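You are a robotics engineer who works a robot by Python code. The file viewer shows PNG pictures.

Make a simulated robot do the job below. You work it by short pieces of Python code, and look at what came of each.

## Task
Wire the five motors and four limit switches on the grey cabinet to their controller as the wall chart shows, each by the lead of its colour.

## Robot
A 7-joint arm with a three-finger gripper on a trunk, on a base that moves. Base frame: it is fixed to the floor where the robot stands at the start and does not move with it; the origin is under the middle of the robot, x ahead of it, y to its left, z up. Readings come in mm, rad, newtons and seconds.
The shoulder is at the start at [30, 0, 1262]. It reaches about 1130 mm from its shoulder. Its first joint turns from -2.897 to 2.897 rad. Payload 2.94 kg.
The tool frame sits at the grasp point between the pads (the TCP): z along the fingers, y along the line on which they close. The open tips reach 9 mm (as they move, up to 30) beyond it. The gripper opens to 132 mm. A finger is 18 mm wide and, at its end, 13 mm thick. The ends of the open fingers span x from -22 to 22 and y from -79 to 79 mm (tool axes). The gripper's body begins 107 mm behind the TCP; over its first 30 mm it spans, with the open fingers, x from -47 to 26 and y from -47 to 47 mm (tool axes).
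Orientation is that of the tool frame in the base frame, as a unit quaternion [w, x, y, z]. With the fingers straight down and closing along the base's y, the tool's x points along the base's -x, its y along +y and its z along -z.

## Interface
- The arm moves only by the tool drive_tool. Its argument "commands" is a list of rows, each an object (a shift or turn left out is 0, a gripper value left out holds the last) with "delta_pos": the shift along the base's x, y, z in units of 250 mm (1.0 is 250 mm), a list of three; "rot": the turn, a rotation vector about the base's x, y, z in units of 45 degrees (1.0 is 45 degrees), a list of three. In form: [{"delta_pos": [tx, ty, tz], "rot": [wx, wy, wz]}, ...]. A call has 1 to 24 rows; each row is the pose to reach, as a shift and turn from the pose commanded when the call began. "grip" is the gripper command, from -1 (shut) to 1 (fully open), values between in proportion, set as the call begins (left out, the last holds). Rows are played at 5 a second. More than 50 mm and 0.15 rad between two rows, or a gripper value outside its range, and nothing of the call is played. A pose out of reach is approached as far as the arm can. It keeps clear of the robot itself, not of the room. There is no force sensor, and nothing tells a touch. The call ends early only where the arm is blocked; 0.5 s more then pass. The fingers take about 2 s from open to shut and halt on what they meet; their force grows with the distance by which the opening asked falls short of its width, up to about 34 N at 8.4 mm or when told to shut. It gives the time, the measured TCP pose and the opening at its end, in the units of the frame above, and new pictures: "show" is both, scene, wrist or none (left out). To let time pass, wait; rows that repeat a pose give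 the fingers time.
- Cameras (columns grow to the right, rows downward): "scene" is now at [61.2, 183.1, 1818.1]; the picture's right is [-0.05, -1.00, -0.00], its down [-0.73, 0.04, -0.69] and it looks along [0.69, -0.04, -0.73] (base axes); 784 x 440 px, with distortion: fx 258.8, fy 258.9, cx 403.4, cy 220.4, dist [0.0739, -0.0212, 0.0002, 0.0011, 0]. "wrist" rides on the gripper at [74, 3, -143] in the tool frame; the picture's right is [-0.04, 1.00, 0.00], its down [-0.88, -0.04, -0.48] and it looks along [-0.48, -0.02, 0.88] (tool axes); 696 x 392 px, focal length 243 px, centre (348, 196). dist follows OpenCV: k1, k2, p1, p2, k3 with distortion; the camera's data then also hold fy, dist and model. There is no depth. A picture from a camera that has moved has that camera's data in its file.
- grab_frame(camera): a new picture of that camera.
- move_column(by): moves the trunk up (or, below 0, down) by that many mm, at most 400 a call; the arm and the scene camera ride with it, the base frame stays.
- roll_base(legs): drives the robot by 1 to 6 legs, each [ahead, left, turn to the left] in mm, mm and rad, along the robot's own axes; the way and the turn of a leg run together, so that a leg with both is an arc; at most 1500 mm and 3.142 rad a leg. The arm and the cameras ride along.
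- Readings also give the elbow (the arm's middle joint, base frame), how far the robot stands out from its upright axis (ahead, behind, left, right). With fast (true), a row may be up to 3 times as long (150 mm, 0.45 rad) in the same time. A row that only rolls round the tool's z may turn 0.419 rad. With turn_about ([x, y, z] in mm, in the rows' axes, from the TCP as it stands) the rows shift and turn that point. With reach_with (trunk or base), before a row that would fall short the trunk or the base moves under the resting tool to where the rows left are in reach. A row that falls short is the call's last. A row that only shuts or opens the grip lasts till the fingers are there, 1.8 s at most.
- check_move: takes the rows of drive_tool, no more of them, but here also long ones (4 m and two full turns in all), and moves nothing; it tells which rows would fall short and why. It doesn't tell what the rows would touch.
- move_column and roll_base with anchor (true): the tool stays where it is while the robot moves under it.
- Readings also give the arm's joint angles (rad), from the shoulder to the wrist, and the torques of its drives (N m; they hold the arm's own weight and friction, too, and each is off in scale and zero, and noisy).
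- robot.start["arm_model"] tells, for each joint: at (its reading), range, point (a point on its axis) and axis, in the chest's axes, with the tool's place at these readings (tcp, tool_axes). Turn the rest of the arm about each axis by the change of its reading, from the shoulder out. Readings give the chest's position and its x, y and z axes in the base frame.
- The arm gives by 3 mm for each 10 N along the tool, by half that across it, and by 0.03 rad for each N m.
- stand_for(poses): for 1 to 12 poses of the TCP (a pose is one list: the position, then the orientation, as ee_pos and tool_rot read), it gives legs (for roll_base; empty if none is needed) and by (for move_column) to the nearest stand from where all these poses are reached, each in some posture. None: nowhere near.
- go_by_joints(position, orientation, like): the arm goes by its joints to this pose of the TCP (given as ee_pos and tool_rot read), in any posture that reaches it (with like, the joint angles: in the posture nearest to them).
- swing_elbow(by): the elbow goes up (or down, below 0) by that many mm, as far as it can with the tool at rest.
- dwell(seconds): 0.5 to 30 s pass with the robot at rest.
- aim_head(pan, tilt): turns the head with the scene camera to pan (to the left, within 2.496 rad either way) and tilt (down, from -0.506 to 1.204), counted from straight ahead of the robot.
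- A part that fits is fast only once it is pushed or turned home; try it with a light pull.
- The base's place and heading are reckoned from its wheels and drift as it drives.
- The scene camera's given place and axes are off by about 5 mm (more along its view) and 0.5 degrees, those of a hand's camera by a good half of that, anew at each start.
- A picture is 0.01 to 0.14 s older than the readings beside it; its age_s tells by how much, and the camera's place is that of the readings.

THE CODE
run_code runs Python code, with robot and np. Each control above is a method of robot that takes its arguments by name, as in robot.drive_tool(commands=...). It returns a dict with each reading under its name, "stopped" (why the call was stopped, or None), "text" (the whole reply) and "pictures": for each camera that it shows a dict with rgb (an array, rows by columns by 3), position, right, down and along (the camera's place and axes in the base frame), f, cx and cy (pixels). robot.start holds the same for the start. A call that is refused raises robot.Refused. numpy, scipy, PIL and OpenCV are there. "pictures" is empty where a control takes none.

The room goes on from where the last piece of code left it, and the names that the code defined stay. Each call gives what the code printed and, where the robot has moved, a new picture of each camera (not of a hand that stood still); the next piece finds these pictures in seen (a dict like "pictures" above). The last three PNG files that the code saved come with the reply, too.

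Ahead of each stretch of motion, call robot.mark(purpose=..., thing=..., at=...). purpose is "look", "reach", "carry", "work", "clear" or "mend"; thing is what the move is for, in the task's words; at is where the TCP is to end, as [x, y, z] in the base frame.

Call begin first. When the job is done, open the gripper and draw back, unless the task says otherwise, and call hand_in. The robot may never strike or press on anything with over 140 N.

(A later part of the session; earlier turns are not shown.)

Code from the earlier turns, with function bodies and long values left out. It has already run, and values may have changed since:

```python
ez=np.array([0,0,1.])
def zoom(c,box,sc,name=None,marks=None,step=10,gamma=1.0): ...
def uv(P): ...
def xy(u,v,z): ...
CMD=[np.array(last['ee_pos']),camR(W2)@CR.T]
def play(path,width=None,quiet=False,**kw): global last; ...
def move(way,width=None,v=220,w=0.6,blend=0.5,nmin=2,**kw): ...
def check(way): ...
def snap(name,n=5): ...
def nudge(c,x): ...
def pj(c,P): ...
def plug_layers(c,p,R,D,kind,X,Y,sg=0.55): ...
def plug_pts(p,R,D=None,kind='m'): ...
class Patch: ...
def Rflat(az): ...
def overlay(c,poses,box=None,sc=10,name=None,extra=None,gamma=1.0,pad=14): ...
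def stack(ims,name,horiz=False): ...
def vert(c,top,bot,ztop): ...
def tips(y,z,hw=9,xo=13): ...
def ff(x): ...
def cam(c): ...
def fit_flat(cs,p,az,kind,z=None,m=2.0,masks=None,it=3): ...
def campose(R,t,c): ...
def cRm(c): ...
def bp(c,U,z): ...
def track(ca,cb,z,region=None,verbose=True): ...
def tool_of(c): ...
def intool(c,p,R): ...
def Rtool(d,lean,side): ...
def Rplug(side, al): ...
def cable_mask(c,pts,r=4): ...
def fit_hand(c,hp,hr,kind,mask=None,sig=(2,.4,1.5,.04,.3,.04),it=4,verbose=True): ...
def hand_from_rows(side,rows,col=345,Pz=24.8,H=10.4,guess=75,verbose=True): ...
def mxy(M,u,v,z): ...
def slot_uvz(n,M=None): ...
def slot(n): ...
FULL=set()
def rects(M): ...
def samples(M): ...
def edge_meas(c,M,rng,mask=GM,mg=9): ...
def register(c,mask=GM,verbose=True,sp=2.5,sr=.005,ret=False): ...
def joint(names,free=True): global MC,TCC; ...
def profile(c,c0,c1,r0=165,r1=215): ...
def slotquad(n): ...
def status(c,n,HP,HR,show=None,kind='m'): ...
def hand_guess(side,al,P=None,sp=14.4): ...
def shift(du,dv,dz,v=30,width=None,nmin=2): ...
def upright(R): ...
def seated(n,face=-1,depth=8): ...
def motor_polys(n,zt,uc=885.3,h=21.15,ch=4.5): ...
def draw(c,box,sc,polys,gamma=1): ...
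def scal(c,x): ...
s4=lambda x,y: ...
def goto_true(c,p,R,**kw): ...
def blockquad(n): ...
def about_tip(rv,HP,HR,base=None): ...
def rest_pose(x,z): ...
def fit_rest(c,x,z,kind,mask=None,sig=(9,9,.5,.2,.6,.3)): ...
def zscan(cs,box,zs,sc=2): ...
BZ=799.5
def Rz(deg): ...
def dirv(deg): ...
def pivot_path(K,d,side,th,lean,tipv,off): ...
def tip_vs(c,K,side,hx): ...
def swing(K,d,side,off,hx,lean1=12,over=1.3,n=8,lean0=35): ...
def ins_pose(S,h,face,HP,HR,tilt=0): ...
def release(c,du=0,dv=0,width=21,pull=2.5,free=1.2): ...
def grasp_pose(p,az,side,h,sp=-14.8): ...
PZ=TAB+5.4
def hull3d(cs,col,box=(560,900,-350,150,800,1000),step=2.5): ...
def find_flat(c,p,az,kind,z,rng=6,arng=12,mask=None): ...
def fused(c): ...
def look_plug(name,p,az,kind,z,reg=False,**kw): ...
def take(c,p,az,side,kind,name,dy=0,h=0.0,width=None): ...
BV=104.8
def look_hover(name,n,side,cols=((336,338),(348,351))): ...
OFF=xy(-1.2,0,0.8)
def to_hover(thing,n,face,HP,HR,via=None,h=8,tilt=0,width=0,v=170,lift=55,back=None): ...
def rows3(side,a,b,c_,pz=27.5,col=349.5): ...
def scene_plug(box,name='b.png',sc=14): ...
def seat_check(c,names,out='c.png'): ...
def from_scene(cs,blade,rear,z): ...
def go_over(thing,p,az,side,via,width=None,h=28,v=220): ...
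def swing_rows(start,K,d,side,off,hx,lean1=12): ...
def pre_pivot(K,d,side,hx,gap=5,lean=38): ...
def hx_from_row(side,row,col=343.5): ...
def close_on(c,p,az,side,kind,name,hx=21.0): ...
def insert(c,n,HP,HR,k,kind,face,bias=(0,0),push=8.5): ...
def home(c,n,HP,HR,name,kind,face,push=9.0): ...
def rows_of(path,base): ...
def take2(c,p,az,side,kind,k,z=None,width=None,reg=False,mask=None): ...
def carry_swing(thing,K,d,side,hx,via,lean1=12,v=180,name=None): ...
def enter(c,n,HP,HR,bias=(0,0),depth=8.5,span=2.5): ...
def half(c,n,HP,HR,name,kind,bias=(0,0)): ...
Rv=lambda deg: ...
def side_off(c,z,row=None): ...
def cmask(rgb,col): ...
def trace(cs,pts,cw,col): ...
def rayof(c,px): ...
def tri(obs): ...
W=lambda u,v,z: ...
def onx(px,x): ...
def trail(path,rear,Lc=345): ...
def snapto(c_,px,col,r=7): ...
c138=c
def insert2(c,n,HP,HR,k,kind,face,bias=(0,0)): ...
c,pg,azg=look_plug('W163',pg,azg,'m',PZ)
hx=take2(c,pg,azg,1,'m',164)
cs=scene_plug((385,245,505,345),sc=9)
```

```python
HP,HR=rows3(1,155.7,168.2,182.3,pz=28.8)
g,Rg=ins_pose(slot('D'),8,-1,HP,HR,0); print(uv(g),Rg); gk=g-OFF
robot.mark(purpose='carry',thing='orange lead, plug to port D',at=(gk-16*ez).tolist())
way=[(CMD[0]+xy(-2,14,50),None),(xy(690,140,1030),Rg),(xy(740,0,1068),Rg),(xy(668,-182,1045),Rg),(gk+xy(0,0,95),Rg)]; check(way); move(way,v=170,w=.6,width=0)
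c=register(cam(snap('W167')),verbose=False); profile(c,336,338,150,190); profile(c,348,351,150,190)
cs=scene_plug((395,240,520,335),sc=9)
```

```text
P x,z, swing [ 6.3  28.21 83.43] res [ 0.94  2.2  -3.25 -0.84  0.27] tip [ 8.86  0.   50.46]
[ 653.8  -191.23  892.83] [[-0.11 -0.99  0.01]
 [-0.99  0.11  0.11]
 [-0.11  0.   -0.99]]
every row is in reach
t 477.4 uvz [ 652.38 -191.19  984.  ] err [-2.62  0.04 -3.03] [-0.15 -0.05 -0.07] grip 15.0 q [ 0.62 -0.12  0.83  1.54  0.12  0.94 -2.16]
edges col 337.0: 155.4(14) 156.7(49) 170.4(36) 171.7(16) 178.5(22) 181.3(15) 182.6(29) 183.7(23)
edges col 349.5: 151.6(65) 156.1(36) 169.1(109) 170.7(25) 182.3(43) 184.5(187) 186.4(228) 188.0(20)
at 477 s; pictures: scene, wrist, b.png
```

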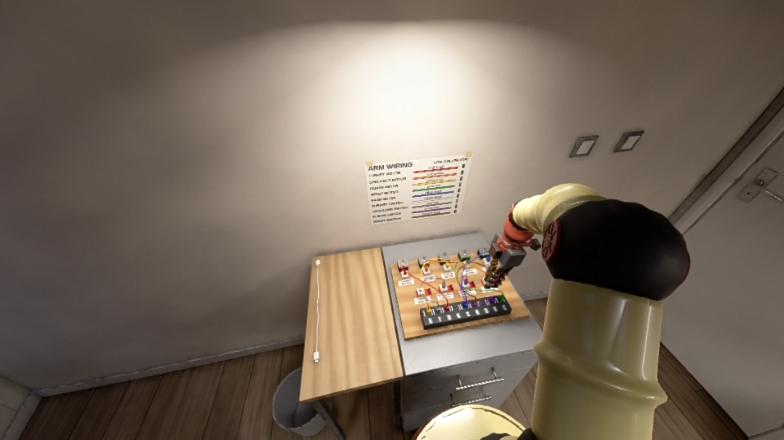

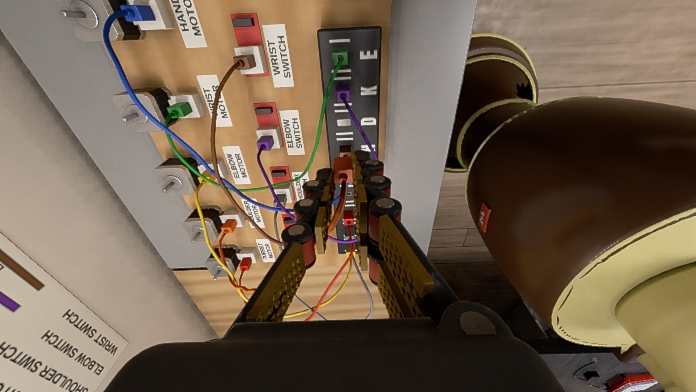

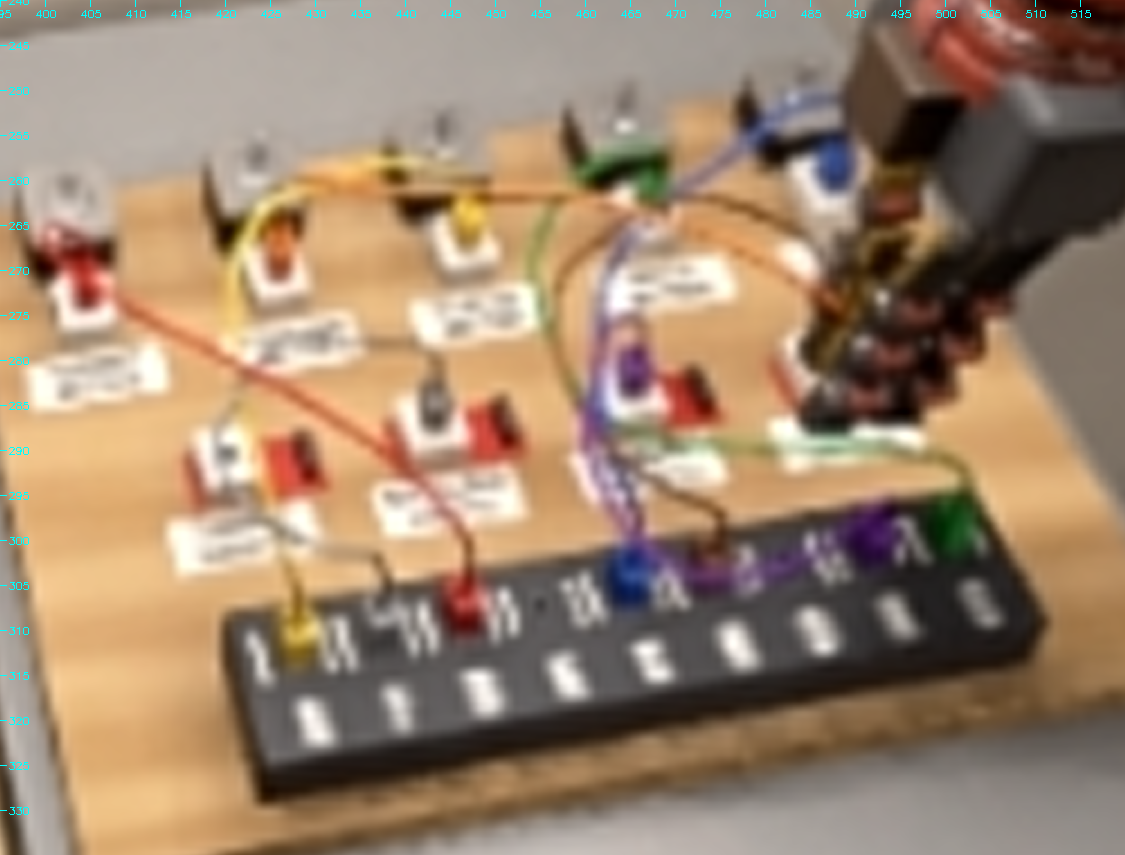

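```python
print(pj(cs,slot('G')),pj(cs,slot('S1')))
trace(cs,[(489,301.3),(486,302),(483,302.8),(478,304),(472,304)],c,'purple')
trace(cs,[(501,291.5),(497,289.6),(492,289.3),(486,289.5),(478,289.3),(470,288.7)],c,'green')
trace(cs,[(475,297),(471,294.5),(466,291.5)],c,'brown')
Pp=[snapto(c,p,'purple',3) for p in[(349,110),(355,122),(362,136),(369,147),(375,156)]]; trace(c,np.round(Pp),c138,'purple')
Gp=[snapto(c,p,'green',3) for p in[(332,80),(327,105),(322,130),(314,155),(302,175)]]; trace(c,np.round(Gp),c138,'green')
zoom(c,(290,40,410,200),6,'a.png',gamma=.7,step=10);
```

```text
[454.8  306.39] [420.45 290.26]
purple (489, 301.3) [[645, -211, 851]]
purple (486, 302) [[629, -186, 881]]
purple (483, 302.8) []
purple (478, 304) []
purple (472, 304) []
green (501, 291.5) [[656, -255, 882]]
green (497, 289.6) [[664, -242, 886]]
green (492, 289.3) [[669, -226, 885]]
green (486, 289.5) [[675, -208, 879]]
green (478, 289.3) [[684, -183, 875]]
green (470, 288.7) [[694, -158, 870]]
brown (475, 297) [[676, -175, 840], [673, -172, 846], [658, -160, 873], [645, -150, 897], [622, -132, 939], [589, -106, 1000]]
brown (471, 294.5) [[672, -152, 869], [665, -147, 882], [653, -138, 903], [629, -120, 947], [615, -109, 972], [608, -104, 984], [604, -102, 990], [600, -98, 998]]
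brown (466, 291.5) [[686, -139, 870], [679, -134, 883], [660, -121, 915], [651, -115, 931], [643, -109, 946], [630, -100, 968], [616, -90, 992], [607, -84, 1007]]
purple [350. 110.] [[646, -222, 884]]
purple [356. 122.] [[640, -211, 889]]
purple [364. 136.] [[633, -198, 892]]
purple [371. 147.] [[626, -187, 894]]
purple [375. 156.] [[622, -178, 896]]
green [332.  81.] [[662, -245, 869]]
green [325. 105.] [[671, -222, 864], [668, -230, 897]]
green [320. 130.] [[679, -195, 861], [676, -204, 885]]
green [313. 155.] [[691, -166, 860]]
green [303. 175.] [[699, -157, 891]]
at 477 s; pictures: a.png
```

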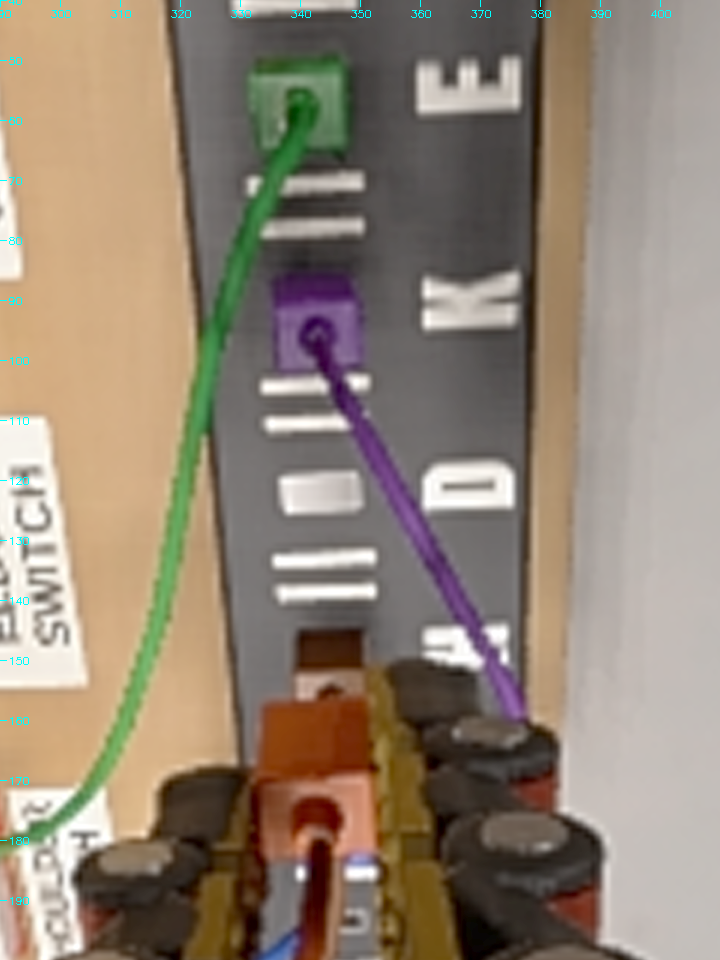

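```python
HP,HR=rows3(1,156.0,168.6,182.4,pz=28.8)
g,Rg=ins_pose(slot('D'),8,-1,HP,HR,0); gk=g-OFF
move([(gk+xy(5,10,50),Rg),(gk+xy(5,11,6),Rg),(gk+xy(.8,0,0),Rg)],v=90,blend=.3)
c=look_hover('W168','D',1)
```

```text
P x,z, swing [ 6.03 28.32 83.37] res [ 0.76  1.76 -2.62 -0.68  0.18] tip [ 8.62  0.   50.57]
t 479.9 uvz [ 653.72 -191.45  892.5 ] err [-2.08  0.08  0.38] [-0.12 -0.12 -0.16] grip 15.0 q [ 0.62 -0.01  0.92  1.52  0.14  0.77 -2.19]
reg n 158 med px 0.14 corr [-0.66 -0.98 -0.68] [0.14 0.09 0.01]
edges col 337.0: 152.0(105) 153.8(20) 155.2(26) 156.7(97) 170.3(55) 171.7(13) 178.0(12) 182.3(19) 183.5(55) 184.7(22)
edges col 349.5: 151.3(123) 152.7(32) 154.0(22) 156.2(89) 169.3(91) 170.7(20) 174.8(13) 182.5(136)
at 480 s; pictures: scene, wrist, a.png
```

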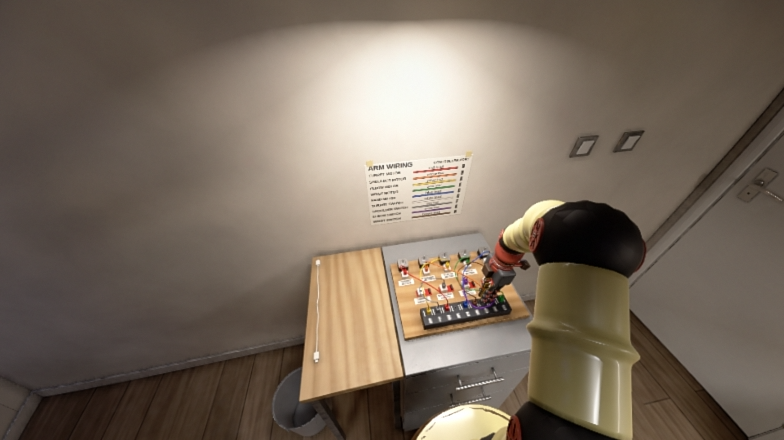

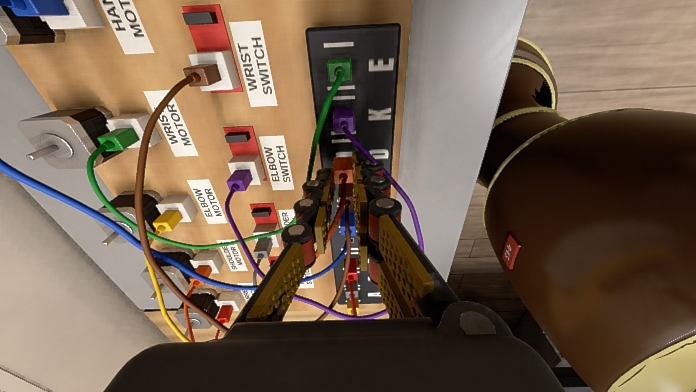

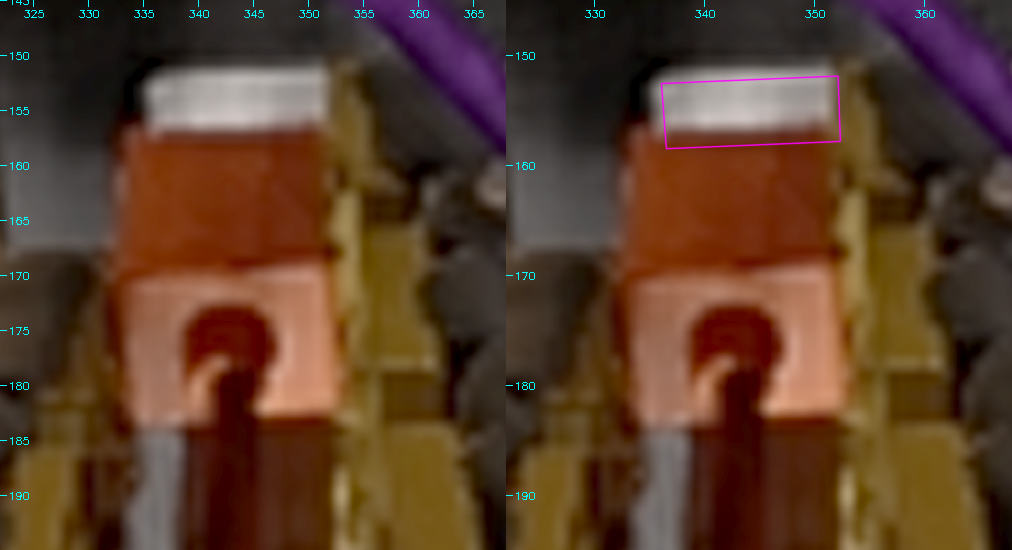

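```python
HP,HR=rows3(1,156.1,169.0,182.6,pz=28.8)
c=insert2(c,'D',HP,HR,169,'m',-1)
```

```text
P x,z, swing [ 5.84 28.36 82.8 ] res [ 0.71  1.59 -2.38 -0.63  0.11] tip [ 8.64  0.   50.58]
tip-slot uvz [ 0.73 -0.66  7.05] tilt u,v deg 0.0 -0.6 twist -0.1 tool-cmd [-1.28 -0.58 -0.13]
half [1.14, -16.79, -20.63, -10.35]
edges col 349.5: 155.3(71) 156.7(41) 169.2(87) 170.7(19) 171.9(12) 182.5(135)
tip-slot uvz [-0.47  0.41 -2.79] tilt u,v deg 0.1 -0.3 twist 0.1 tool-cmd [-1.82 -0.51  5.6 ]
home [1.24, -10.92, -15.36, -8.13]
edges col 349.5: 155.5(43) 169.3(87) 170.7(18) 181.4(38) 183.0(67)
tip-slot uvz [-0.39  0.3  -8.72] tilt u,v deg -0.0 -0.4 twist 0.2 tool-cmd [-1.64 -0.48 10.07]
at 483 s; pictures: scene, wrist, a.png
```

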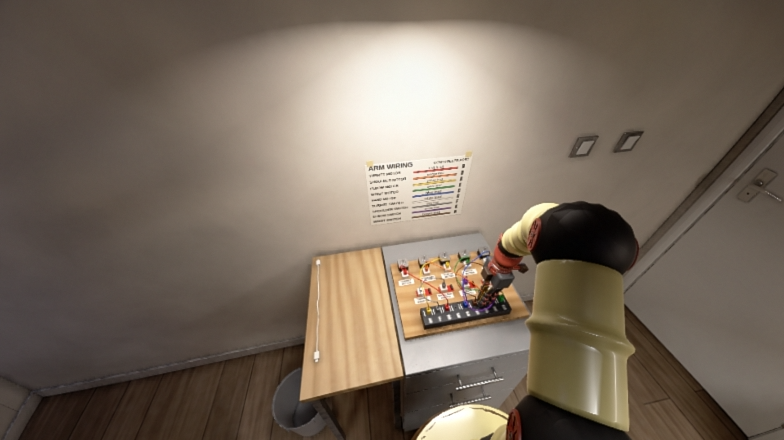

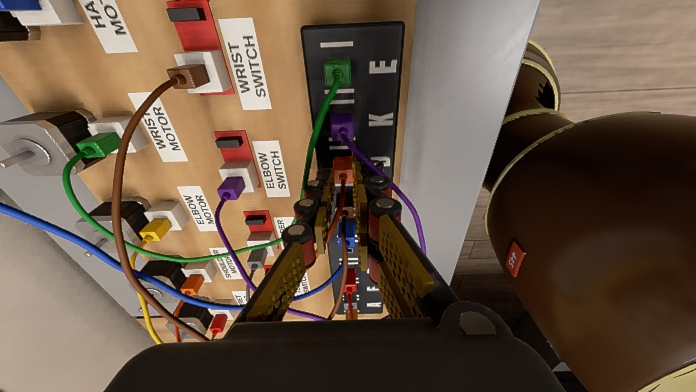

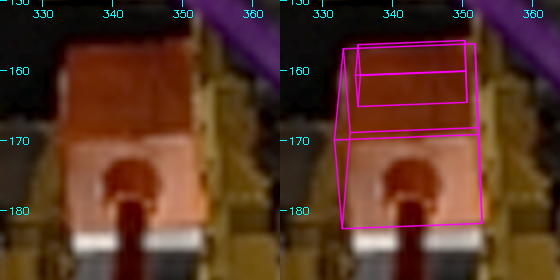

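```python
zoom(c,(270,120,430,330),5,'b.png',gamma=.6,step=10)
release(c,width=21.5,free=0.2)
FULL.add('D')
p0=CMD[0].copy()
move([(p0+xy(0,-3,16),None),(p0+xy(0,-17,48),None)],v=80)
c=register(cam(snap('W171')),verbose=False)
seat_check(c,[('D',-1),('K',-1),('E',-1),('S4',-1),('S3',-1),('M4',-1)])
```

```text
t 483.3 uvz [ 654.08 -191.11  876.  ] err [-0.99 -0.23 -2.52] [0.19 0.04 0.18] grip 15.0 q [ 0.62  0.01  0.93  1.52  0.15  0.74 -2.21]
light pull: hand rose 0.1 mm [-0.03, -22.46, -26.69, -12.71]
open 21.9 484.6
t 486.3 uvz [ 654.5  -206.76  926.9 ] err [-0.57  1.12  0.38] [ 0.27 -0.03  0.1 ] grip 22.1 q [ 0.65 -0.03  0.87  1.51  0.14  0.85 -2.21]
at 486 s; pictures: scene, wrist, b.png, c.png
```

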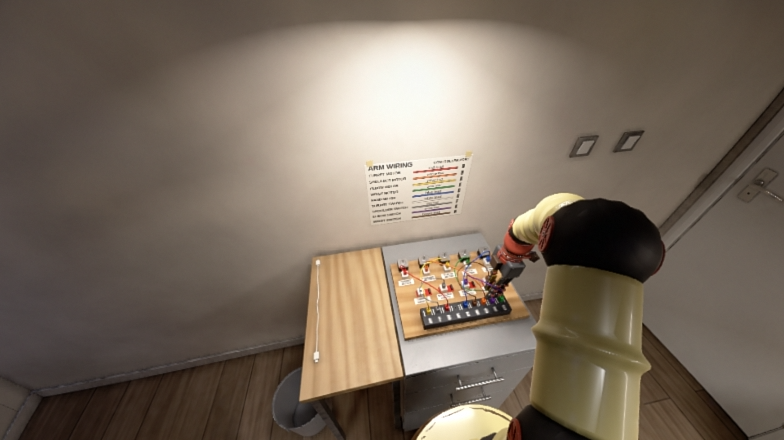

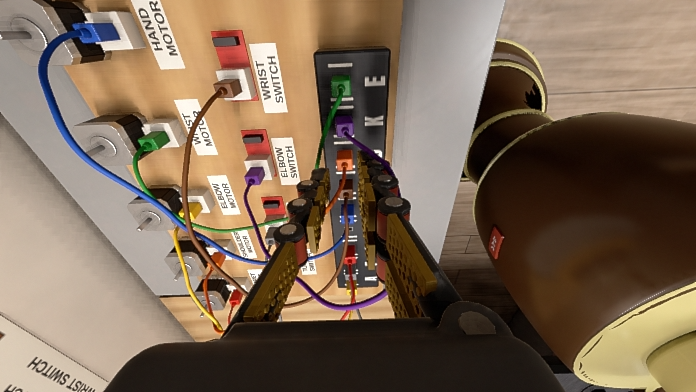

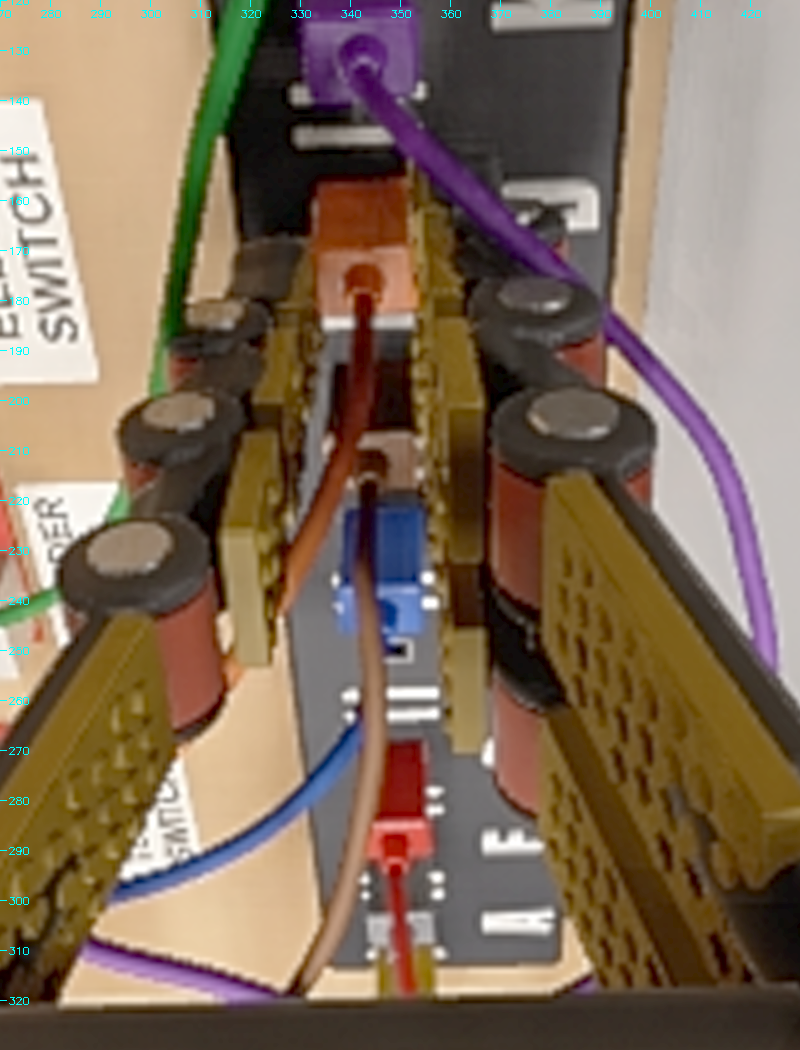

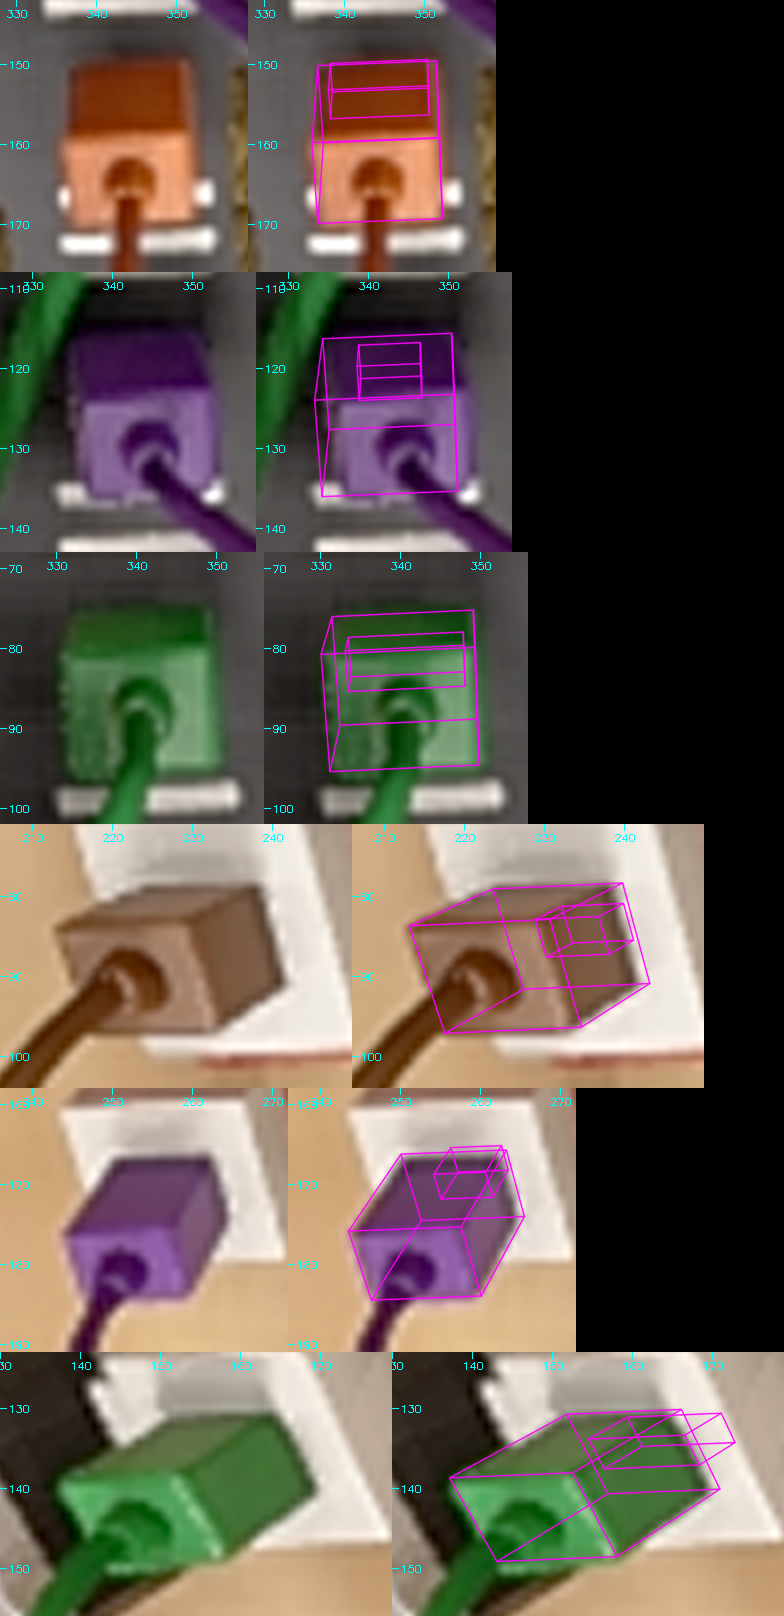

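```python
zoom(c,(310,100,430,240),8,'a.png',gamma=.5,step=10)
cs=scene_plug((455,260,520,320),sc=15)
```

```text
at 486 s; pictures: a.png, b.png
```

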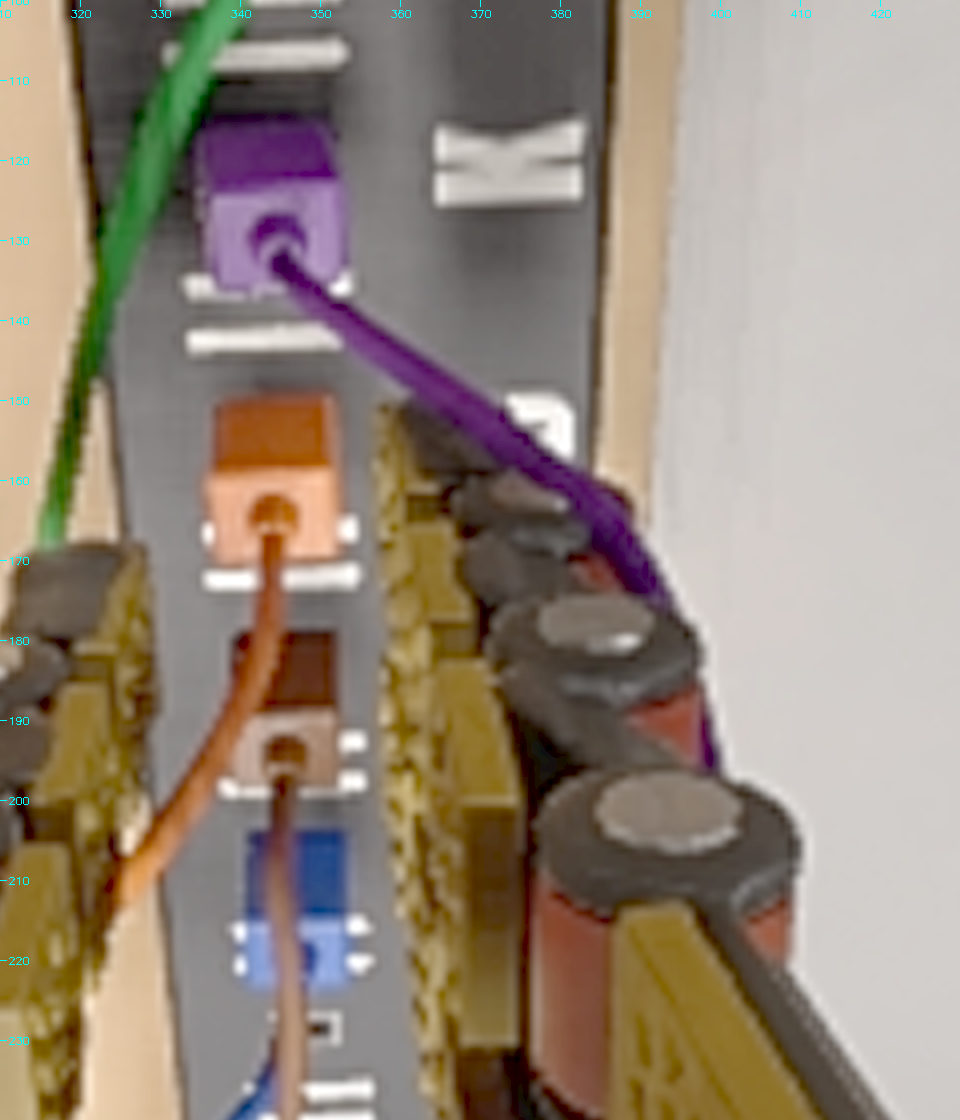

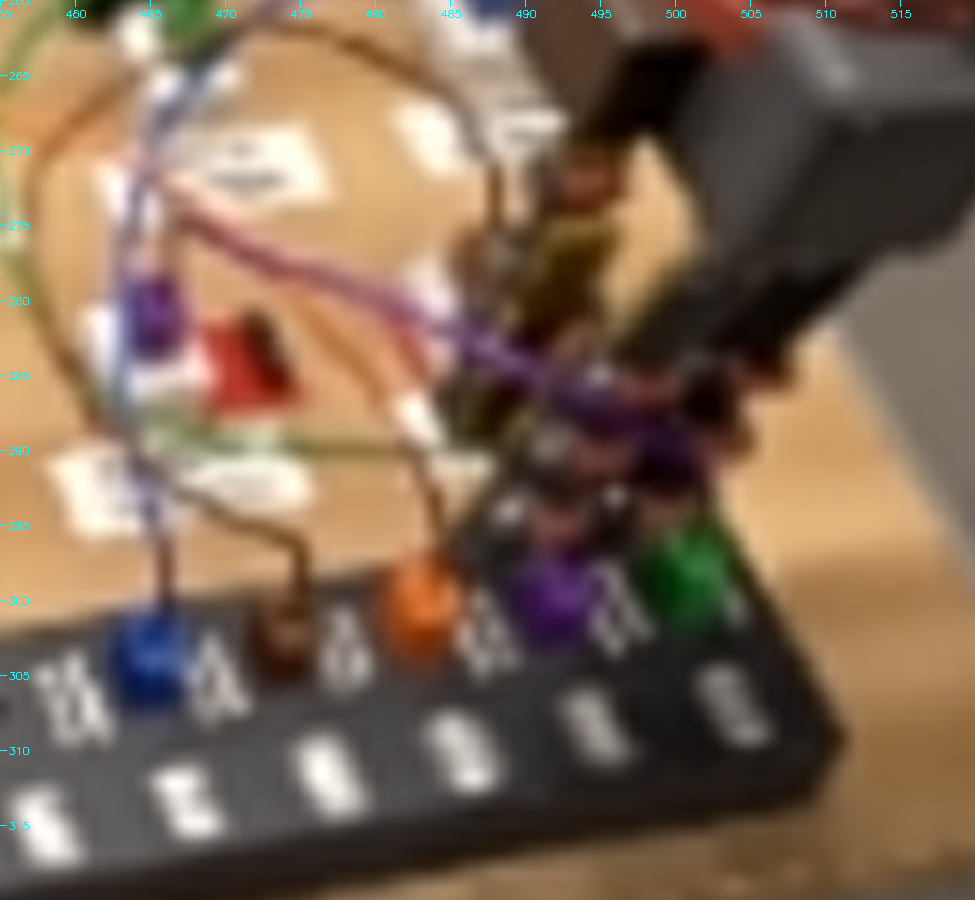

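```python
p0=CMD[0].copy(); robot.mark(purpose='clear',thing='purple cable slid off the knuckle',at=(p0+xy(22,18,-6)).tolist())
move([(p0+xy(22,18,-6),None)],v=60)
c=register(cam(snap('W172')),verbose=False)
zoom(c,(290,70,440,240),6,'a.png',gamma=.5,step=10)
seat_check(c,[('D',-1),('K',-1),('E',-1)])
```

```text
t 487.6 uvz [ 675.13 -190.41  921.9 ] err [-1.94 -0.53  1.38] [0.19 0.04 0.1 ] grip 22.1 q [ 0.6   0.01  0.87  1.49  0.14  0.84 -2.16]
at 488 s; pictures: scene, wrist, a.png, c.png
```

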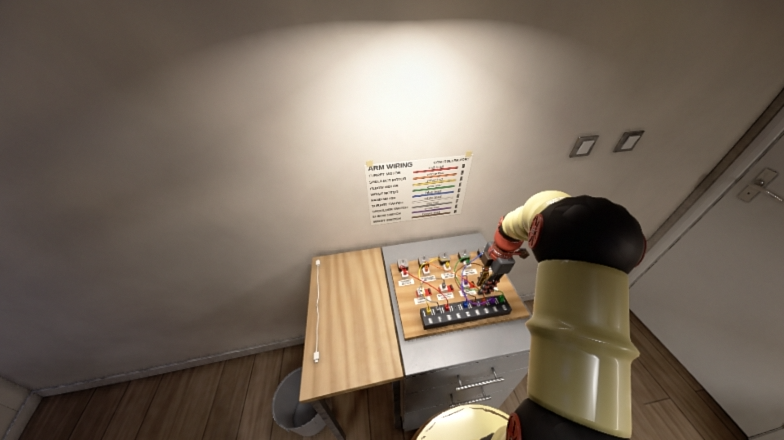

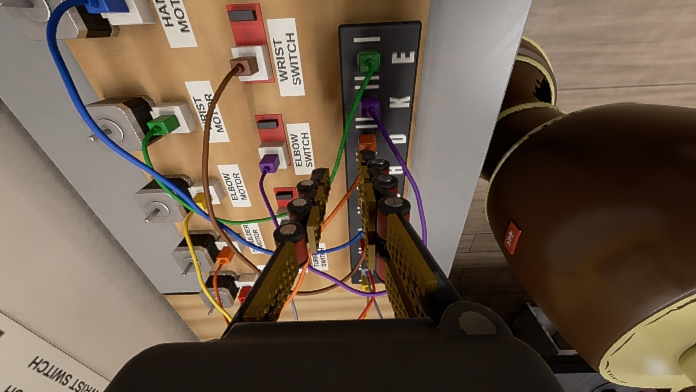

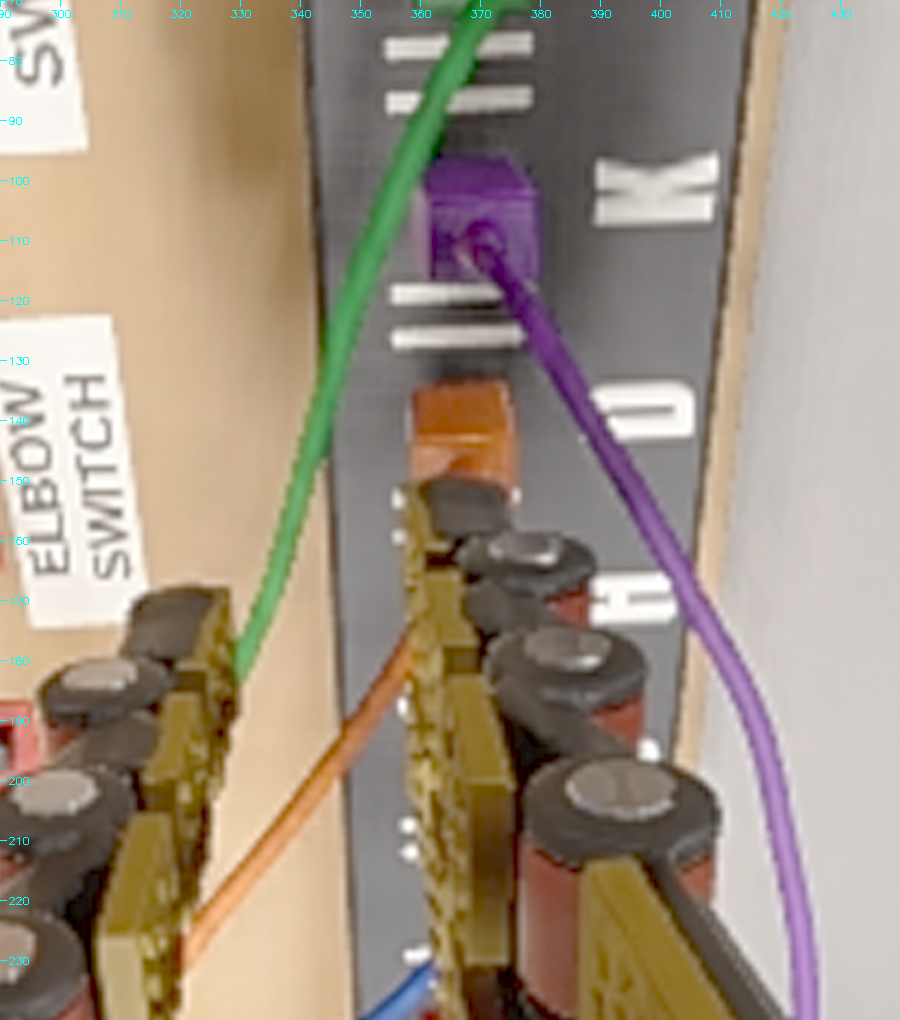

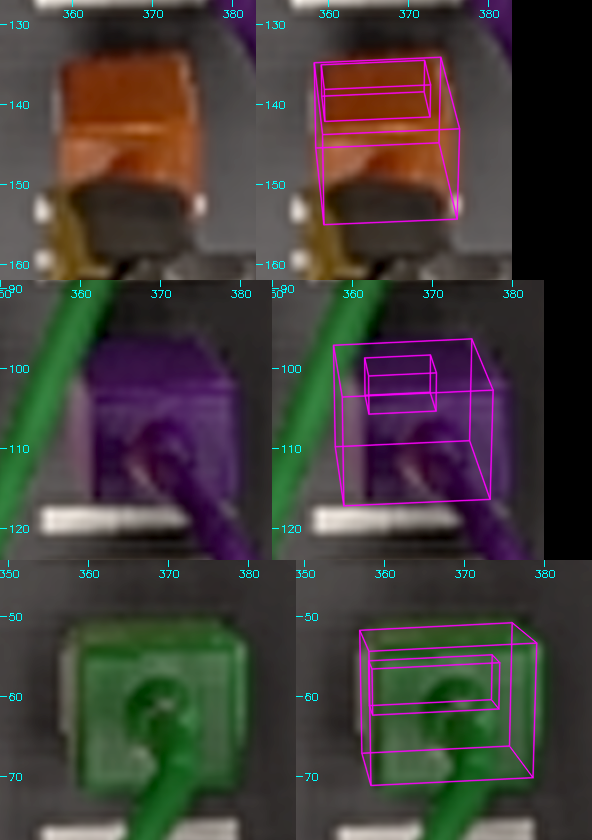

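```python
t,Rt=tool_of(c)
piv=slot('K')+xy(0,0,16); ga=piv-Rt@np.array([4.0,0,26.5]); gk=CMD[0]+ga-t; print(uv(ga),uv(gk))
robot.mark(purpose='mend',thing='purple plug in port K, straightened and pressed home',at=ga.tolist())
move([(CMD[0]+xy(-3,-8,24),None)],v=80,quiet=True)
move([(gk+xy(0,0,72),None)],v=60,width=56)
c=register(cam(snap('W173')),verbose=False); t,Rt=tool_of(c); print(uv(t),Rt.T@(piv-t))
```

```text
[ 653.77 -227.51  876.48] [ 655.3  -225.93  875.33]
t 490.2 uvz [ 653.47 -225.78  949.1 ] err [-1.83  0.14  1.77] [ 0.27 -0.03  0.1 ] grip 56.0 q [ 0.68 -0.02  0.84  1.49  0.13  0.9  -2.23]
[ 653.26 -225.94  948.3 ] [14.41 -0.33 97.58]
at 490 s; pictures: scene, wrist
```

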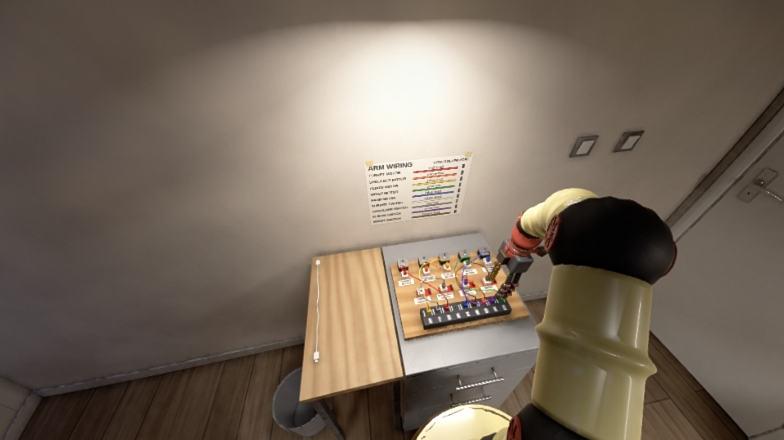

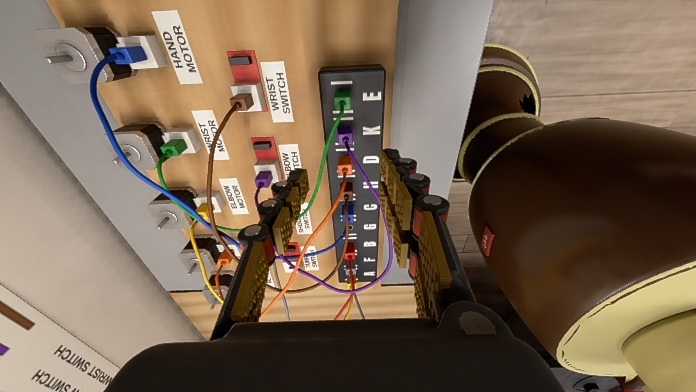

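```python
ga=piv-Rt@np.array([4.0,0,26.5]); gk=CMD[0]+ga-t
move([(gk,None)],v=90)
c=register(cam(snap('W174')),verbose=False); t,Rt=tool_of(c); print(uv(t),Rt.T@(piv-t),last['joint torques'][:4])
zoom(c,(260,90,440,300),5,'a.png',gamma=.6,step=10)
seat_check(c,[('K',-1),('E',-1),('D',-1)])
```

```text
t 491.7 uvz [ 653.43 -227.3   876.  ] err [-2.3   0.26  0.5 ] [0.43 0.14 0.11] grip 56.0 q [ 0.68  0.07  0.9   1.47  0.15  0.77 -2.26]
[ 653.76 -227.74  875.05] [ 3.65  0.03 25.1 ] [0.52, -20.46, -23.19, -11.14]
at 492 s; pictures: scene, wrist, a.png, c.png
```

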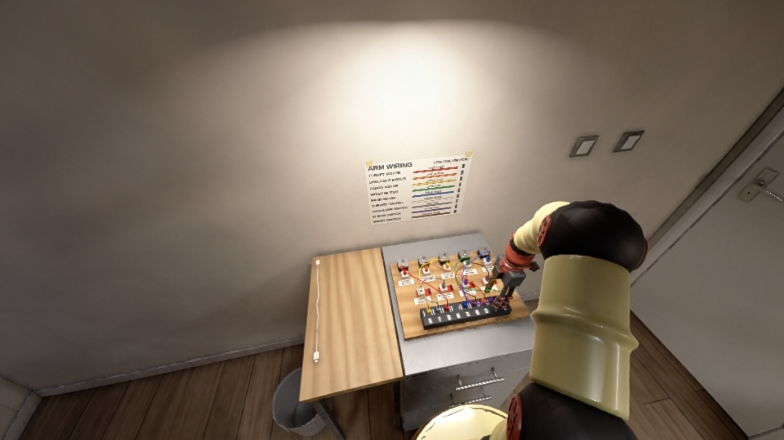

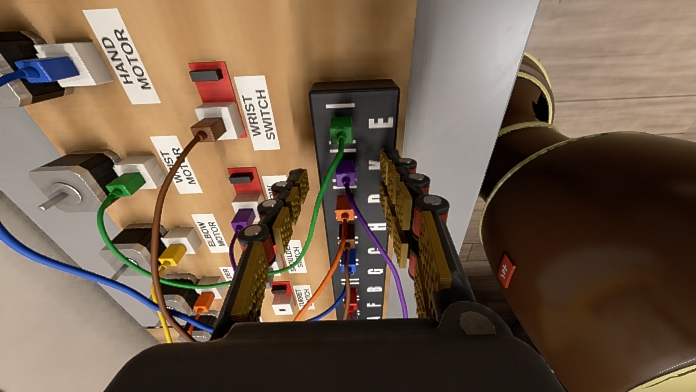

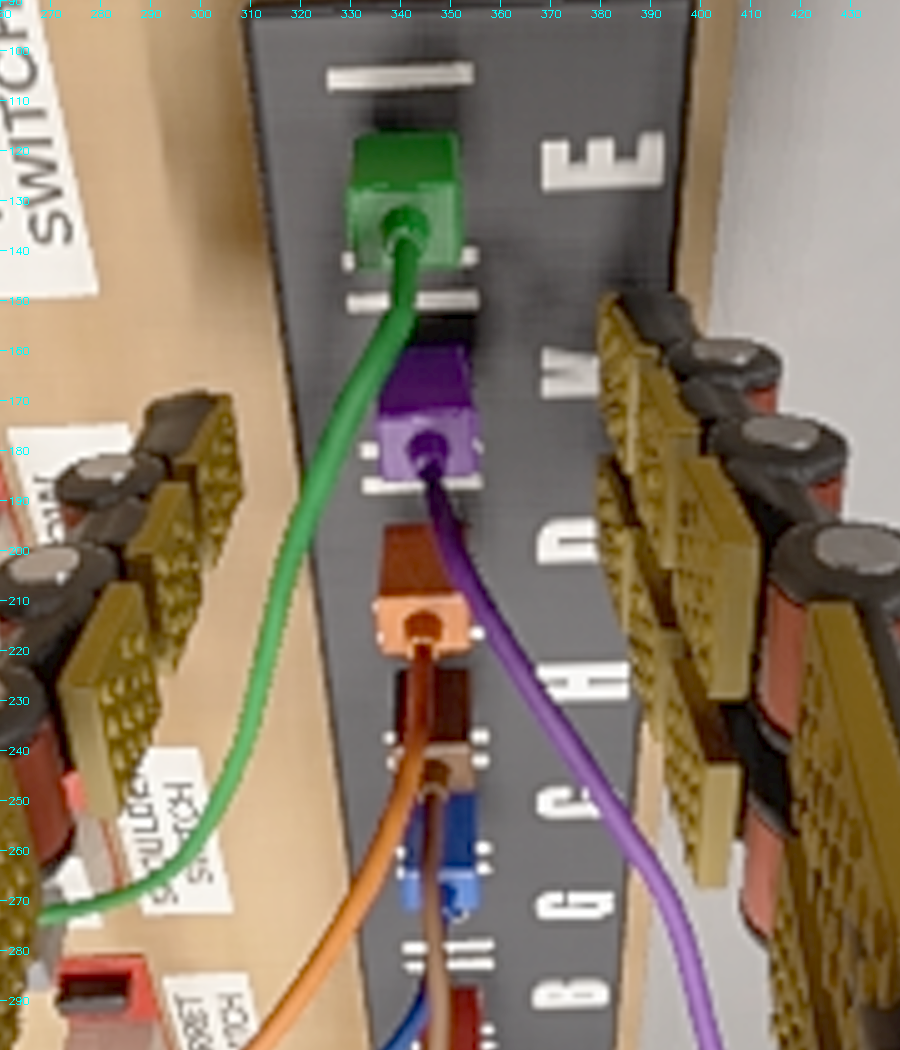

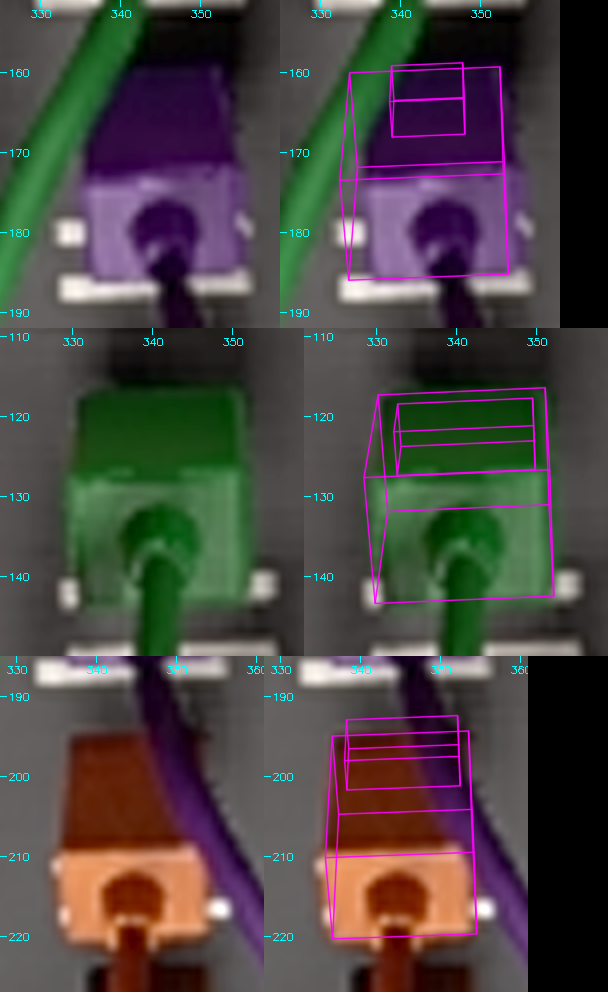

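```python
play([(CMD[0].copy(),CMD[1])],width=0)
if last['grip_width']>17: play([(CMD[0].copy(),CMD[1])]*3)
c=register(cam(snap('W175')),verbose=False); t,Rt=tool_of(c); z0=t[2]; print(uv(t),uv(t-CMD[0]),last['joint torques'][:4]); im0=overlay(c,[(*seated('K',-1),'s')],sc=8,gamma=.7,pad=12)
assert 14<last['grip_width']<16.5
p0=CMD[0].copy(); play([(p0+xy(0,0,-10*k),CMD[1]) for k in(.37,.74,1)],quiet=True)
c=register(cam(snap('W176')),verbose=False); t,Rt=tool_of(c); print(uv(t),'sank %.1f'%(z0-t[2]),uv(t-CMD[0]),last['joint torques'][:4])
stack([im0,overlay(c,[(*seated('K',-1),'s')],sc=8,gamma=.7,pad=12)],'a.png');
```

```text
t 493.2 uvz [ 654.5  -228.79  875.9 ] err [-1.23 -1.23  0.4 ] [-0.05 -0.05  0.1 ] grip 14.5 q [ 0.68  0.07  0.9   1.48  0.14  0.76 -2.25]
[ 654.16 -228.43  876.22] [-1.57 -0.88  0.71] [1.34, -20.4, -23.88, -10.97]
[ 653.97 -228.32  875.11] sank 1.1 [-1.76 -0.77  9.61] [-0.91, -12.67, -16.51, -8.85]
at 494 s; pictures: scene, wrist, a.png
```

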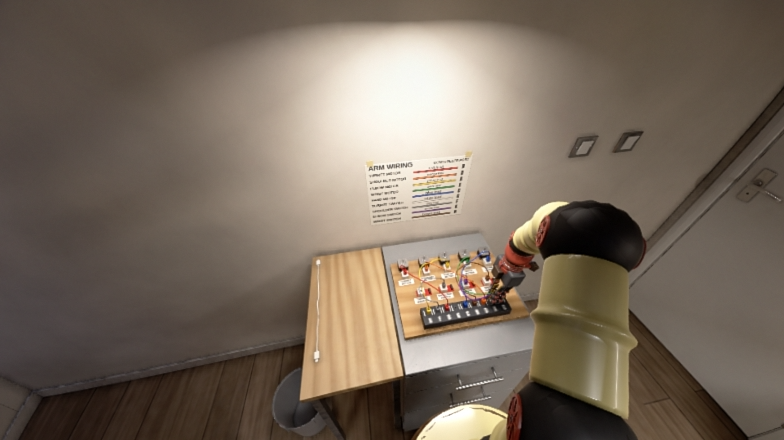

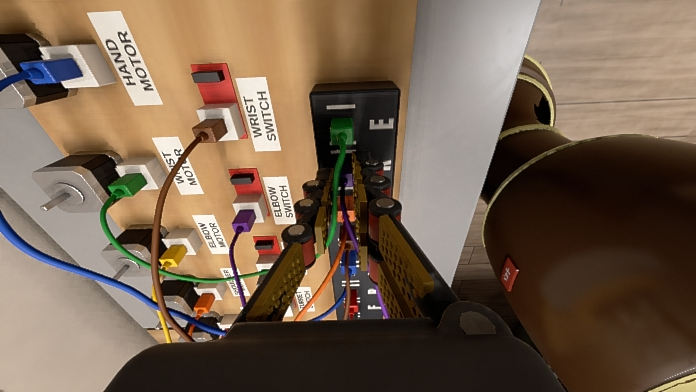

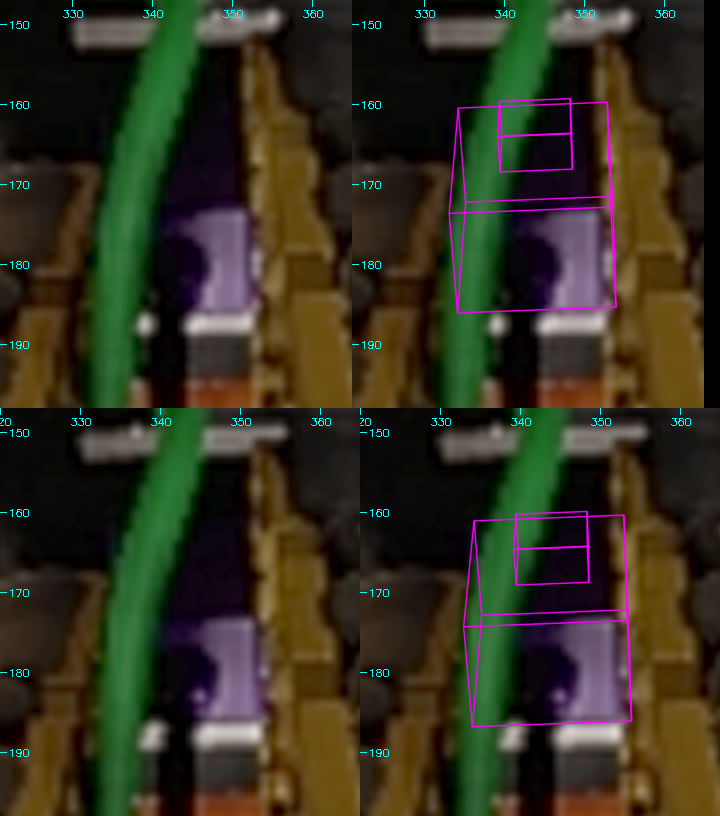

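```python
release(c,width=56,free=0.7)
c=register(cam(snap('W177')),verbose=False)
seat_check(c,[('K',-1),('E',-1),('D',-1),('S4',-1),('S3',-1),('M5',-1)])
```

```text
t 494.9 uvz [ 653.94 -227.34  876.1 ] err [-1.79  0.22 -0.81] [-0.07  0.27  0.12] grip 14.5 q [ 0.68  0.07  0.9   1.47  0.14  0.77 -2.25]
light pull: hand rose 0.3 mm [1.84, -22.4, -25.67, -12.36]
open 55.7 496.1
at 496 s; pictures: scene, wrist, c.png
```

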